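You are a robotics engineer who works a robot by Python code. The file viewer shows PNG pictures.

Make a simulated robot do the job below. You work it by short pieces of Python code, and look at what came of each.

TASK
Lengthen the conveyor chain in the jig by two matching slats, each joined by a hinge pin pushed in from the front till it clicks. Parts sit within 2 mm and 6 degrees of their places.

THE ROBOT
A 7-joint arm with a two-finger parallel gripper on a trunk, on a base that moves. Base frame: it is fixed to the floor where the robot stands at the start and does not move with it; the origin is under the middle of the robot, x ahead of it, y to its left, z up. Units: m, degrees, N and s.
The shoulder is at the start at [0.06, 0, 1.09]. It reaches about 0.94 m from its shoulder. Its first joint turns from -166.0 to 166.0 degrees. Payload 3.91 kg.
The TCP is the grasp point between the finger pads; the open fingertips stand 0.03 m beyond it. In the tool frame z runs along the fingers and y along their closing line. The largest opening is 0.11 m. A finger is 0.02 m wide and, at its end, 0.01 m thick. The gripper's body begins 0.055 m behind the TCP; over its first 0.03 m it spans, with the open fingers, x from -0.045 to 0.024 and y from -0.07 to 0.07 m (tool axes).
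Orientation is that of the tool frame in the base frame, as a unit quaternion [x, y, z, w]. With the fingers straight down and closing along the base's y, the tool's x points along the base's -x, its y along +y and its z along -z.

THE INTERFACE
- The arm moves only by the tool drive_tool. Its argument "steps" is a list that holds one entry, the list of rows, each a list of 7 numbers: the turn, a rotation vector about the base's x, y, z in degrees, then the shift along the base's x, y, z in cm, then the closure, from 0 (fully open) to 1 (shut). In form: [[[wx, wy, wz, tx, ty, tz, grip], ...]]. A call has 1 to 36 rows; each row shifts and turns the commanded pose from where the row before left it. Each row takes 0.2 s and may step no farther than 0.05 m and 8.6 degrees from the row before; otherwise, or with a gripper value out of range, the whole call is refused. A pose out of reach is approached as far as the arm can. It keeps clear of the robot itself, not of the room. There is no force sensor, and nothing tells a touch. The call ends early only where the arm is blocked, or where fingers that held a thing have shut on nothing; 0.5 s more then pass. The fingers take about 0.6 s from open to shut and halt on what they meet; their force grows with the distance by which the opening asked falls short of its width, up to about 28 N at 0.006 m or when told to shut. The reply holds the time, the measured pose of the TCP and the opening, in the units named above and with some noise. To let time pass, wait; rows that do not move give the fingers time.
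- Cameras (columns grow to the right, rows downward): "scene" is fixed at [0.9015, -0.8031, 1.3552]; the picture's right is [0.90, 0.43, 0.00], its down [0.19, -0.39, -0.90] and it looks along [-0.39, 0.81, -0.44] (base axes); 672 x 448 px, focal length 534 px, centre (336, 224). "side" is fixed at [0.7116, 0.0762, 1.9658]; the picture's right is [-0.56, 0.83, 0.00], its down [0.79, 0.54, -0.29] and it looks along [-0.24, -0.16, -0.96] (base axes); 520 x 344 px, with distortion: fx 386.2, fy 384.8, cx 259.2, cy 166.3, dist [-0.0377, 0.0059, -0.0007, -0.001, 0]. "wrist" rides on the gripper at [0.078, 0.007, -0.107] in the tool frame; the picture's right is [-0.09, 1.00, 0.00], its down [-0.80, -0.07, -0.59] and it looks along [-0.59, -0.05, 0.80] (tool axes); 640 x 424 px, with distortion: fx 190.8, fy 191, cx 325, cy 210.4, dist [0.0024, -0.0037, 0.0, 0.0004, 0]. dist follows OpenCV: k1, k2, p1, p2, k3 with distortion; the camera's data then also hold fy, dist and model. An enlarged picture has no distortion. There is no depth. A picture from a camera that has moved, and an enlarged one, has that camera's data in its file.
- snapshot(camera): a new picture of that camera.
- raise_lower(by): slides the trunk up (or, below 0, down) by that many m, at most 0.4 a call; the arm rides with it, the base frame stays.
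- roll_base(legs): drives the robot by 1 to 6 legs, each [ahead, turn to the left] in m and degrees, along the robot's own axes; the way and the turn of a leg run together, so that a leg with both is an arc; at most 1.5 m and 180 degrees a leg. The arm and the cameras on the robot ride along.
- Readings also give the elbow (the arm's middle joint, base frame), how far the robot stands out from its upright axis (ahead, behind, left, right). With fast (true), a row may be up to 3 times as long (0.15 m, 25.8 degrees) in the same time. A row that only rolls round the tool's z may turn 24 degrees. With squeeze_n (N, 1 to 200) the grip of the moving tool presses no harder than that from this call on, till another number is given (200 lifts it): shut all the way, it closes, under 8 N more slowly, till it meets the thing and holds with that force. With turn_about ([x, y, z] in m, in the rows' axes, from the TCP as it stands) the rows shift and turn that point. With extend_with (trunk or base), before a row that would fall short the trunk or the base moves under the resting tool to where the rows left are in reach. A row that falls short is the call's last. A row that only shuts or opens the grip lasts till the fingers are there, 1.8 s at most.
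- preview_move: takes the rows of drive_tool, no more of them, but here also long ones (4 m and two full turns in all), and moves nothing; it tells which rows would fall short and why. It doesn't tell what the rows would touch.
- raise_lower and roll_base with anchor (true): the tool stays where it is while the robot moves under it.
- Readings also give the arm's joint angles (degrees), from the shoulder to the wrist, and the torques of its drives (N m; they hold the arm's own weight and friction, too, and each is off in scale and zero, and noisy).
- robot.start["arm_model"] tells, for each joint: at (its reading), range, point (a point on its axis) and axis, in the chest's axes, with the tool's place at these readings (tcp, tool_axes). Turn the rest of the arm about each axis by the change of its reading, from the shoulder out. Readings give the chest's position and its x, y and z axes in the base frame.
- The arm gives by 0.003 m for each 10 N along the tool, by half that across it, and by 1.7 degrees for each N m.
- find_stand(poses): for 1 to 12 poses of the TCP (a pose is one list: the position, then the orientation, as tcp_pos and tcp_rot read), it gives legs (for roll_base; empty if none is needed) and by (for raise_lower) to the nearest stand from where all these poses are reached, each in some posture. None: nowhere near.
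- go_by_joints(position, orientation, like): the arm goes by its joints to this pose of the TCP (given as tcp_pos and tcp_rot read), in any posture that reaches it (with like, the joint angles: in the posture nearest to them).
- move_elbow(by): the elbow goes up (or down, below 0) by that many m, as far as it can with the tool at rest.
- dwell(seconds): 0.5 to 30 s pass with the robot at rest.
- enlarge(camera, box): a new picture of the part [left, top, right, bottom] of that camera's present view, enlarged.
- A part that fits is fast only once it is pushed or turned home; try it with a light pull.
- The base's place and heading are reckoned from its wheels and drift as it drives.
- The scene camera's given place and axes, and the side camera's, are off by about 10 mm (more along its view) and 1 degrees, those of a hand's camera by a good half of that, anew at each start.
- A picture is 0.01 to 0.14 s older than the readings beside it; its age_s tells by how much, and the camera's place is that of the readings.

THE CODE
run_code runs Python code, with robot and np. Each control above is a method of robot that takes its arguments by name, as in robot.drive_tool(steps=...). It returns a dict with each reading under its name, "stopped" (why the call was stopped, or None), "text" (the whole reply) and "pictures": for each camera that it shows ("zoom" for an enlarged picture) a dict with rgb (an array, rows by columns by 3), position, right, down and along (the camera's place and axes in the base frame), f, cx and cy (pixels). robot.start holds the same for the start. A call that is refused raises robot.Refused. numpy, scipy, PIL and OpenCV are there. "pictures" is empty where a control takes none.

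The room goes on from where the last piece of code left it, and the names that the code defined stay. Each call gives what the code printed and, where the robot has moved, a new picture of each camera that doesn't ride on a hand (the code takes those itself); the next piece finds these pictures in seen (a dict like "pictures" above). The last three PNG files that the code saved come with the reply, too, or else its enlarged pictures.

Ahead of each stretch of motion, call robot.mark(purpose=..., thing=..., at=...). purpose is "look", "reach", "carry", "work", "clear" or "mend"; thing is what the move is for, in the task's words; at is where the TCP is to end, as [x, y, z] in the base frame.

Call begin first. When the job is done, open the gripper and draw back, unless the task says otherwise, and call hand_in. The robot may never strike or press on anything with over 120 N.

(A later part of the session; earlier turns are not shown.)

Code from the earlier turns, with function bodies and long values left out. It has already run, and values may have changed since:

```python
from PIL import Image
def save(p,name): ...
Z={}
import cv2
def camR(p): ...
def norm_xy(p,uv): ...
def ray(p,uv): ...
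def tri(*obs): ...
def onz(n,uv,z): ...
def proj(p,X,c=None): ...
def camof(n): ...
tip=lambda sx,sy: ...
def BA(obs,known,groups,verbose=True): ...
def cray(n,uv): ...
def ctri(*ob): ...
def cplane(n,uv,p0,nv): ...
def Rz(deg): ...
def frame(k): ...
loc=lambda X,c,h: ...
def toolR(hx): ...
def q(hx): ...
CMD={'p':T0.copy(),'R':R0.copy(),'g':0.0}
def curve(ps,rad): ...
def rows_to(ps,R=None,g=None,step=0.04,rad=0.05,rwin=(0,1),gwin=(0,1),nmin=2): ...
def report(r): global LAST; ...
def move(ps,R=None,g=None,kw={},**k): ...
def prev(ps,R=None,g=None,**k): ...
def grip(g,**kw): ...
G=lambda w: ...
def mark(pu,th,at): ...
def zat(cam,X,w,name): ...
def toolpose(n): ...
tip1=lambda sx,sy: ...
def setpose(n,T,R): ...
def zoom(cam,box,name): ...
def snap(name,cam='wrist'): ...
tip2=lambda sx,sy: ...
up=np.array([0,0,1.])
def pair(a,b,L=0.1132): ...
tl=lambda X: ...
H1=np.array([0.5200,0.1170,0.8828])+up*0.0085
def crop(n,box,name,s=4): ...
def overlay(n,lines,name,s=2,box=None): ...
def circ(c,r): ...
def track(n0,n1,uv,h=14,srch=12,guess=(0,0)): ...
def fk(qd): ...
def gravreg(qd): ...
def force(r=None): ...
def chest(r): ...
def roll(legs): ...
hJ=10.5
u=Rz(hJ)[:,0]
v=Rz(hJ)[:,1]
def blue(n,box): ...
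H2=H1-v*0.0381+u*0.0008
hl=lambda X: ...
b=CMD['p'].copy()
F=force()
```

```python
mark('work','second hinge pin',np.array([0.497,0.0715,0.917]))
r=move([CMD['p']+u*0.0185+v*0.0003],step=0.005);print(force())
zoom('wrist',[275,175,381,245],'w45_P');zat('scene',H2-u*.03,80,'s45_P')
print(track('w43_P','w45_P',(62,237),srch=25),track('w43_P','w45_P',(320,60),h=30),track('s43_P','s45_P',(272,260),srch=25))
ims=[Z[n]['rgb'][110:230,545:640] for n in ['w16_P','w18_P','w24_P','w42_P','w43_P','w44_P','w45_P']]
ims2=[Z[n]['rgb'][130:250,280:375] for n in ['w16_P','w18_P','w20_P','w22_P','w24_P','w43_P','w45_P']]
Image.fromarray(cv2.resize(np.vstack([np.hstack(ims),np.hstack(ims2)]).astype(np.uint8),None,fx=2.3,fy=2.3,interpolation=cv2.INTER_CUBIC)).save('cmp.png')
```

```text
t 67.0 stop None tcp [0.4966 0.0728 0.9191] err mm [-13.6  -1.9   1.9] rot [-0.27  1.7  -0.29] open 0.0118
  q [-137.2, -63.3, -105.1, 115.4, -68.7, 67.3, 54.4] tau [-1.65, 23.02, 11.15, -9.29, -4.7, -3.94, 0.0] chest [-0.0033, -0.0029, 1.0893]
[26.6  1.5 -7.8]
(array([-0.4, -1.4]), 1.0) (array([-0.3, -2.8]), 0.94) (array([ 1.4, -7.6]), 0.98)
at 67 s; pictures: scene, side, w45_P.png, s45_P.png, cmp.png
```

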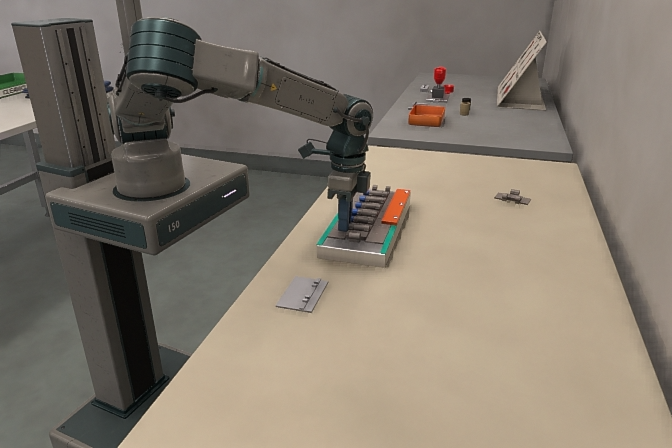

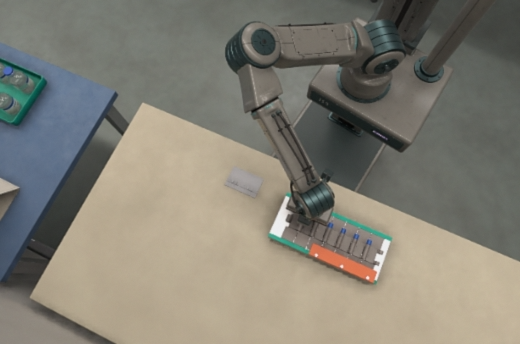

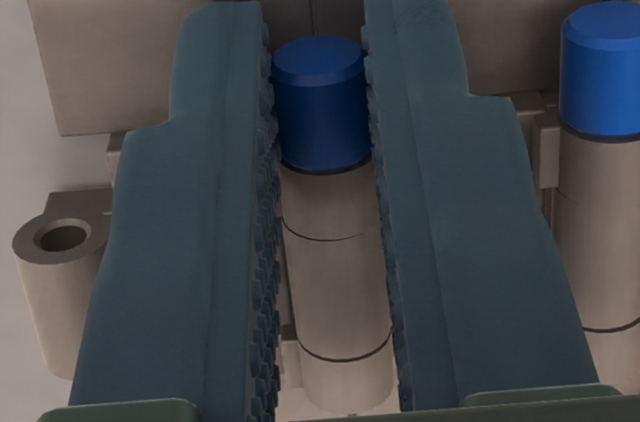

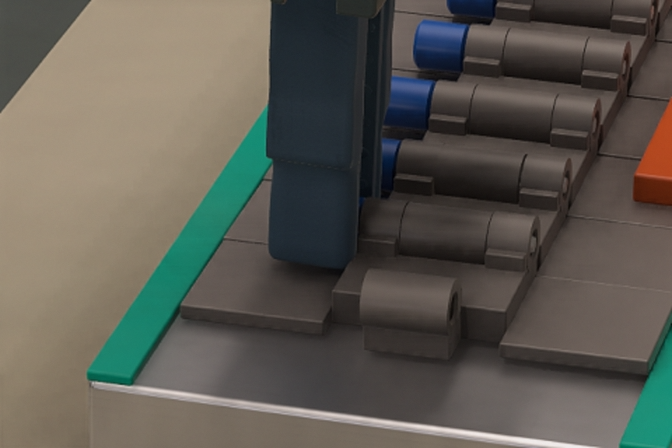

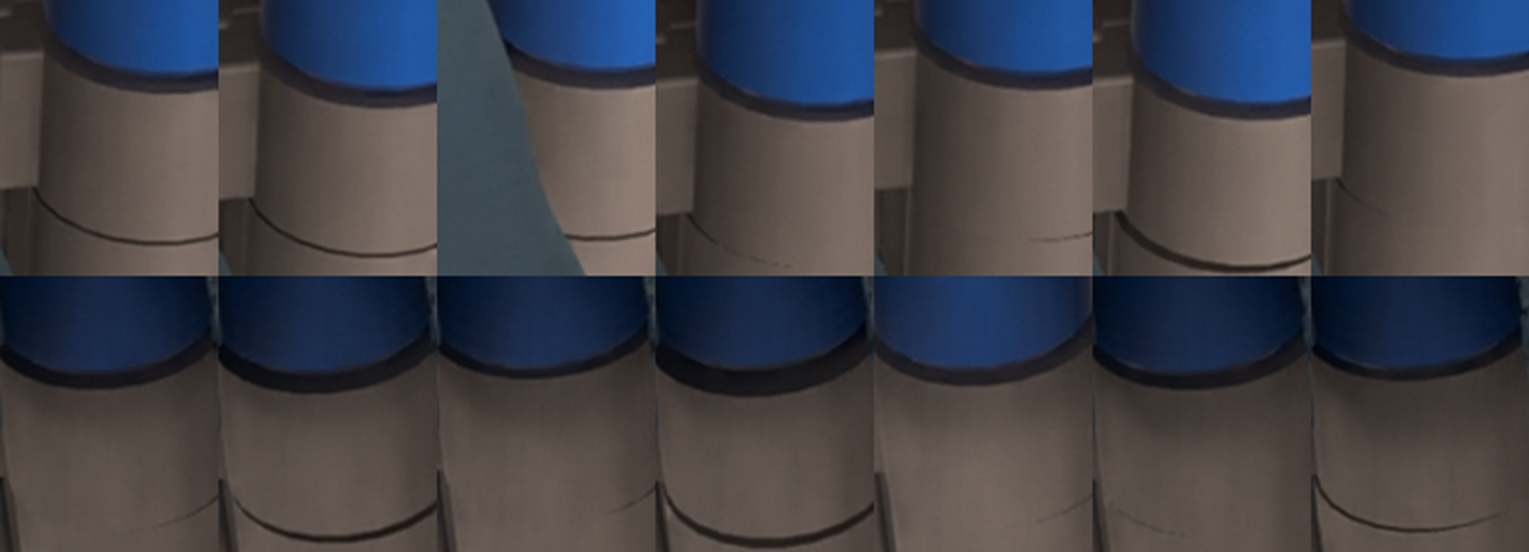

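```python
mark('work','second hinge pin',np.array([0.494,0.0715,0.917]))
def gapnow(name,ref='w45_P'):
    zoom('wrist',[275,175,381,245],name)
    a=track(ref,name,(62,236),srch=25)[0];h=track(ref,name,(320,60),h=30)[0];return round(float((a[1]-h[1])/7.0),2)
r=move([CMD['p']-u*0.0158-up*0.0007],step=0.004);F=force();g=gapnow('w46_0');print(F,'gap',g)
for i in range(1,6):
    if F[0]<-7.6 or g>0.9: break
    r=move([CMD['p']-u*0.0008],step=0.002,nmin=3);F=force();g=gapnow('w46_%d'%i);print(F,'gap',g)
zat('scene',H2-u*.03,80,'s46_P')
```

```text
t 68.3 stop None tcp [0.4953 0.0731 0.9172] err mm [0.7 1.3 0.7] rot [ 0.22  0.14 -0.29] open 0.0118
  q [-136.0, -62.4, -104.8, 117.9, -70.5, 65.2, 56.3] tau [-0.64, 18.67, 6.89, 0.45, 1.05, 0.29, -0.07] chest [-0.001, -0.0022, 1.0876]
[-4.8  1.6 -2.4] gap 0.31
t 69.0 stop None tcp [0.4951 0.0729 0.9169] err mm [1.3 1.2 0.4] rot [ 0.25 -0.21 -0.17] open 0.0118
  q [-135.8, -62.4, -104.8, 118.1, -70.6, 64.9, 56.2] tau [0.8, 18.0, 6.58, 0.55, 1.04, 0.82, -0.04] chest [-0.0011, -0.0019, 1.0876]
[-6.  -0.3 -1.8] gap 0.34
t 69.7 stop None tcp [0.495  0.0729 0.9168] err mm [2.  1.4 0.3] rot [ 0.37 -0.31 -0.29] open 0.0118
  q [-135.8, -62.4, -104.8, 118.2, -70.8, 64.8, 56.4] tau [-0.27, 17.46, 6.12, 1.36, 1.66, 1.07, -0.03] chest [-0.0008, -0.002, 1.0876]
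[-8.8  0.4 -1.6] gap 0.43
at 70 s; pictures: scene, side, w46_1.png, w46_2.png, s46_P.png
```

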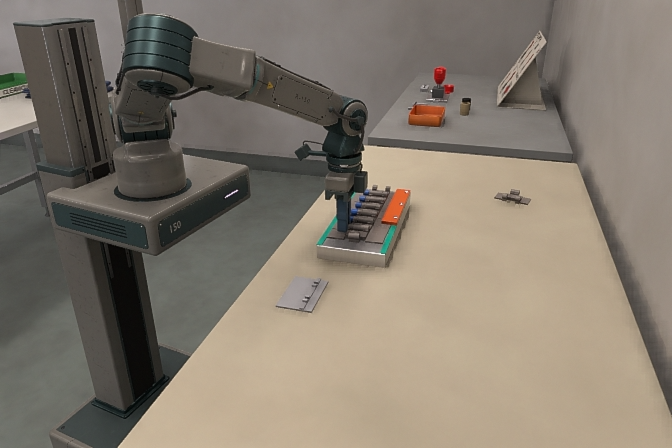

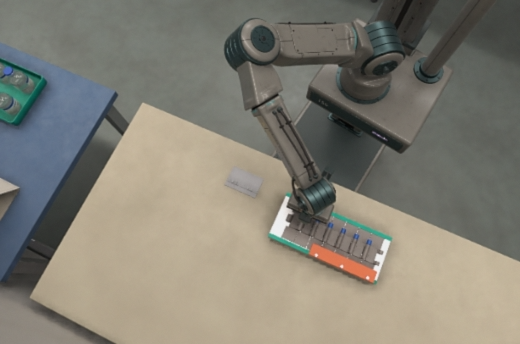

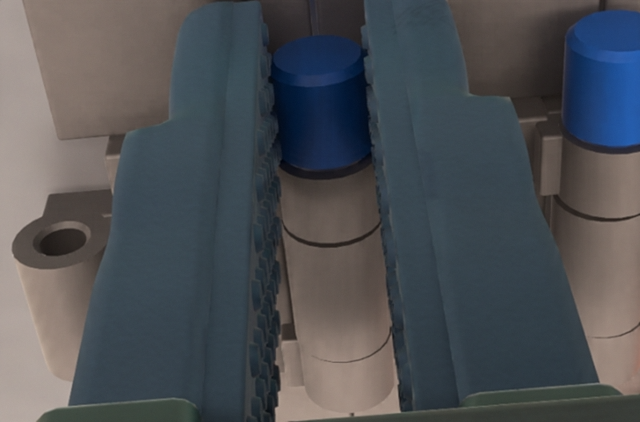

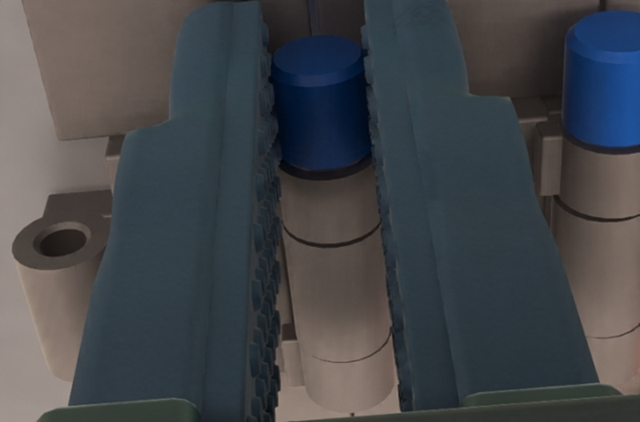

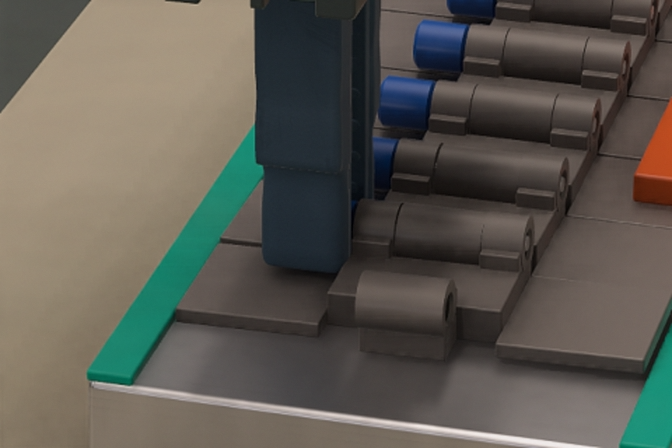

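```python
b=CMD['p']+u*0.0045
end=b+up*0.15-u*0.07-v*0.06
mark('clear','second hinge pin',end)
rows,p,R,g=rows_to([b],step=0.002);rows.append([0,0,0,0,0,0,G(0.022)])
r=robot.drive_tool(steps=[rows]);CMD.update(p=p,g=G(0.022));report(r)
zoom('wrist',[275,175,405,261],'w47_P')
r=move([b+up*0.06-u*0.003,end],None,G(0.07),gwin=(.35,1),rad=0.03)
zat('scene',H1-v*.01,100,'s48');zat('side',H1-v*.0,80,'d48');zat('wrist',H1+v*.01,106,'w48')
```

```text
t 71.0 stop None tcp [0.4933 0.0721 0.9162] err mm [-4.2 -0.2 -0.3] rot [ 0.32  0.26 -0.29] open 0.0218
  q [-136.2, -62.6, -105.0, 117.5, -70.2, 65.3, 55.9] tau [0.29, 19.78, 8.22, -1.87, -0.1, -0.12, -0.01] chest [-0.0007, -0.0022, 1.0896]
t 72.9 stop None tcp [0.4354 0.0023 1.0675] err mm [-4.2  1.7  1. ] rot [ 0.22  0.14 -0.29] open 0.0698
  q [-112.0, -52.5, -80.5, 122.5, -53.1, 77.4, 43.9] tau [-0.35, 14.94, 7.03, -3.73, -0.03, 0.08, -0.01] chest [-0.0006, -0.0021, 1.0895]
at 73 s; pictures: scene, side, s48.png, d48.png, w48.png
```

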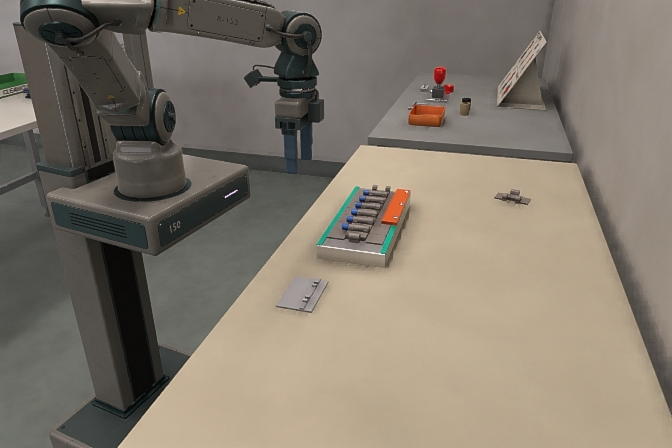

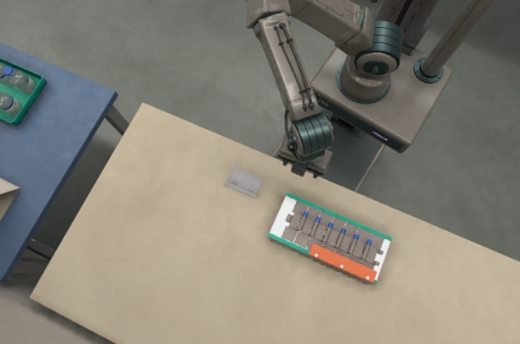

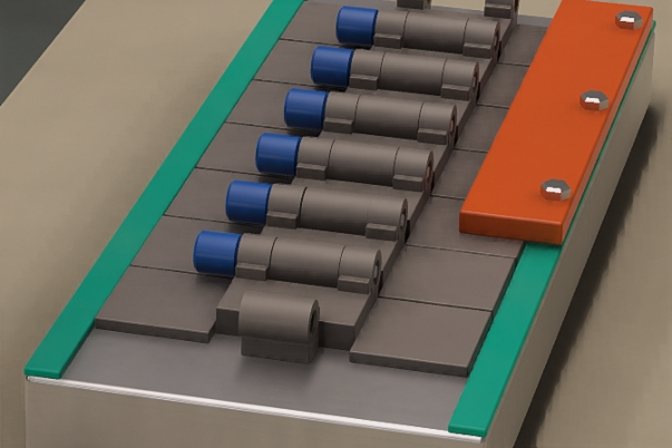

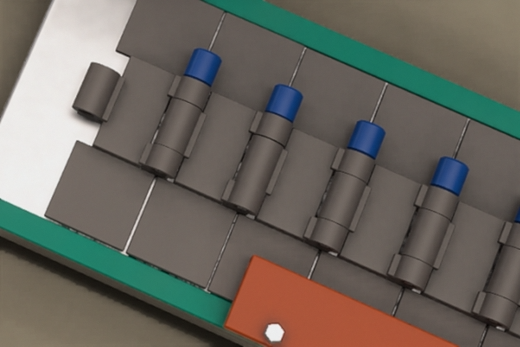

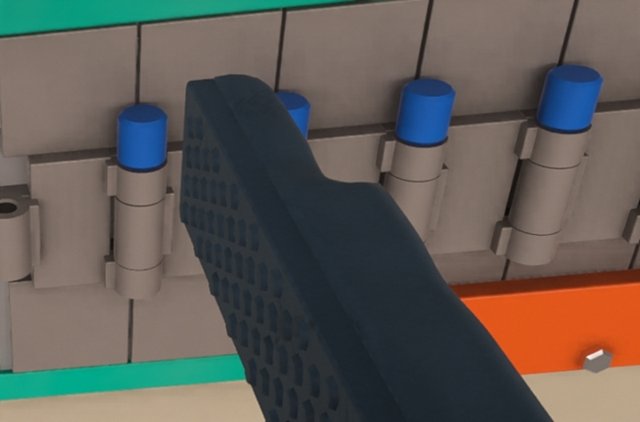

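```python
zoom('side',[275,195,395,275],'d49');zoom('scene',[305,175,425,255],'s49')
def heads(n):
    im=Z[n]['rgb'].astype(float);m=((im[...,2]>1.35*im[...,1])&(im[...,2]>1.5*im[...,0])).astype(np.uint8)
    m=cv2.morphologyEx(m,cv2.MORPH_OPEN,np.ones((3,3)));k,lab,st,ce=cv2.connectedComponentsWithStats(m)
    L=np.array([loc(cplane(n,ce[i],H1,up),H1,hJ) for i in range(1,k) if st[i,4]>120]);return L[L[:,1].argsort()]
for n in ['d49','s49']:
    L=heads(n);print(L[:,:2].tolist())
    if len(L)==6:
        i=np.arange(6);print(n,'dev mm',np.array([L[:,k]-np.polyval(np.polyfit(i[2:],L[2:,k],1),i) for k in (0,1)]).round(1))
print('new end',[loc(cplane('s48',uv,H1-up*.0085,up),H1,hJ) for uv in [(96,319),(467,366)]])
print('old end',[loc(cplane('end_sc',uv,H1-up*.0085,up),H1,hJ) for uv in [(69,197),(560,256)]])
zat('scene',H1-u*.02,48,'s50');save(Z['w47_P'],'w47b.png')
```

```text
[[-31.4, -39.9], [-31.3, -2.2], [-31.1, 35.6], [-31.1, 73.6], [-31.0, 111.6], [-31.0, 149.5]]
d49 dev mm [[-0.2 -0.2  0.  -0.   0.  -0. ]
 [ 0.4  0.1 -0.   0.   0.  -0. ]]
[[-31.5, -39.1], [-31.4, -0.9], [-31.2, 37.0], [-31.1, 74.8], [-31.1, 112.7], [-31.1, 150.1]]
s49 dev mm [[-0.3 -0.2 -0.   0.   0.  -0. ]
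 [-0.7 -0.3 -0.1  0.   0.2 -0.1]]
new end [array([-58.7, -76.4,  -8.5]), array([ 54.3, -75.8,  -8.5])]
old end [array([-58.6,  -0.7,  -8.5]), array([54.8, -0.5, -8.5])]
at 73 s; pictures: s49.png, s50.png, w47b.png
```

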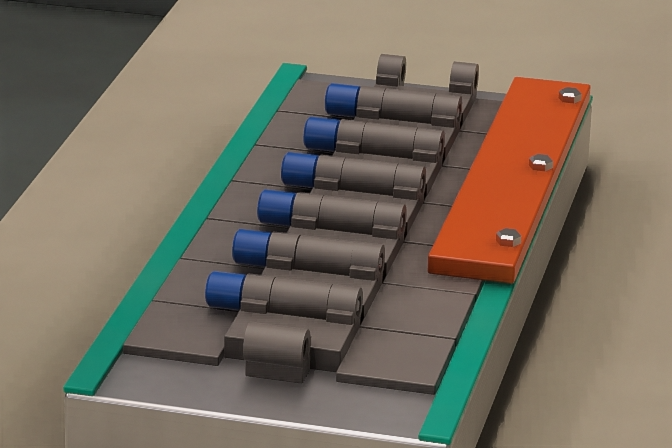

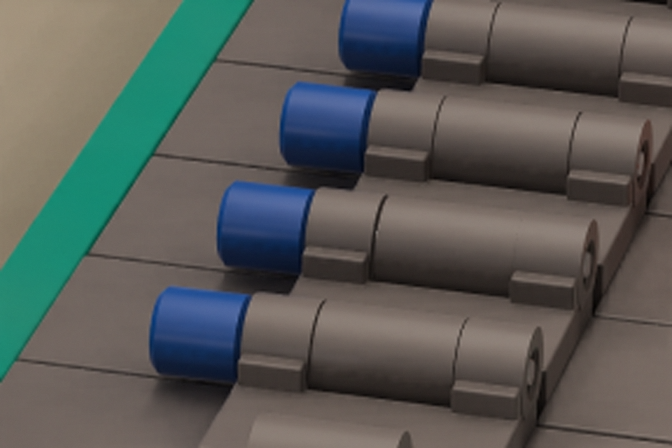

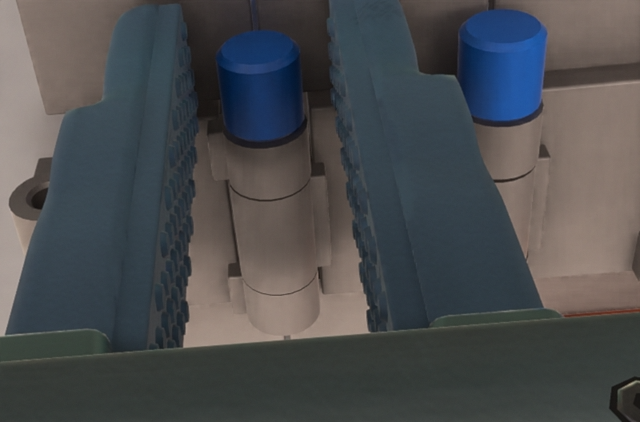

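Request:
hand_in()

```text
Handed in.
```

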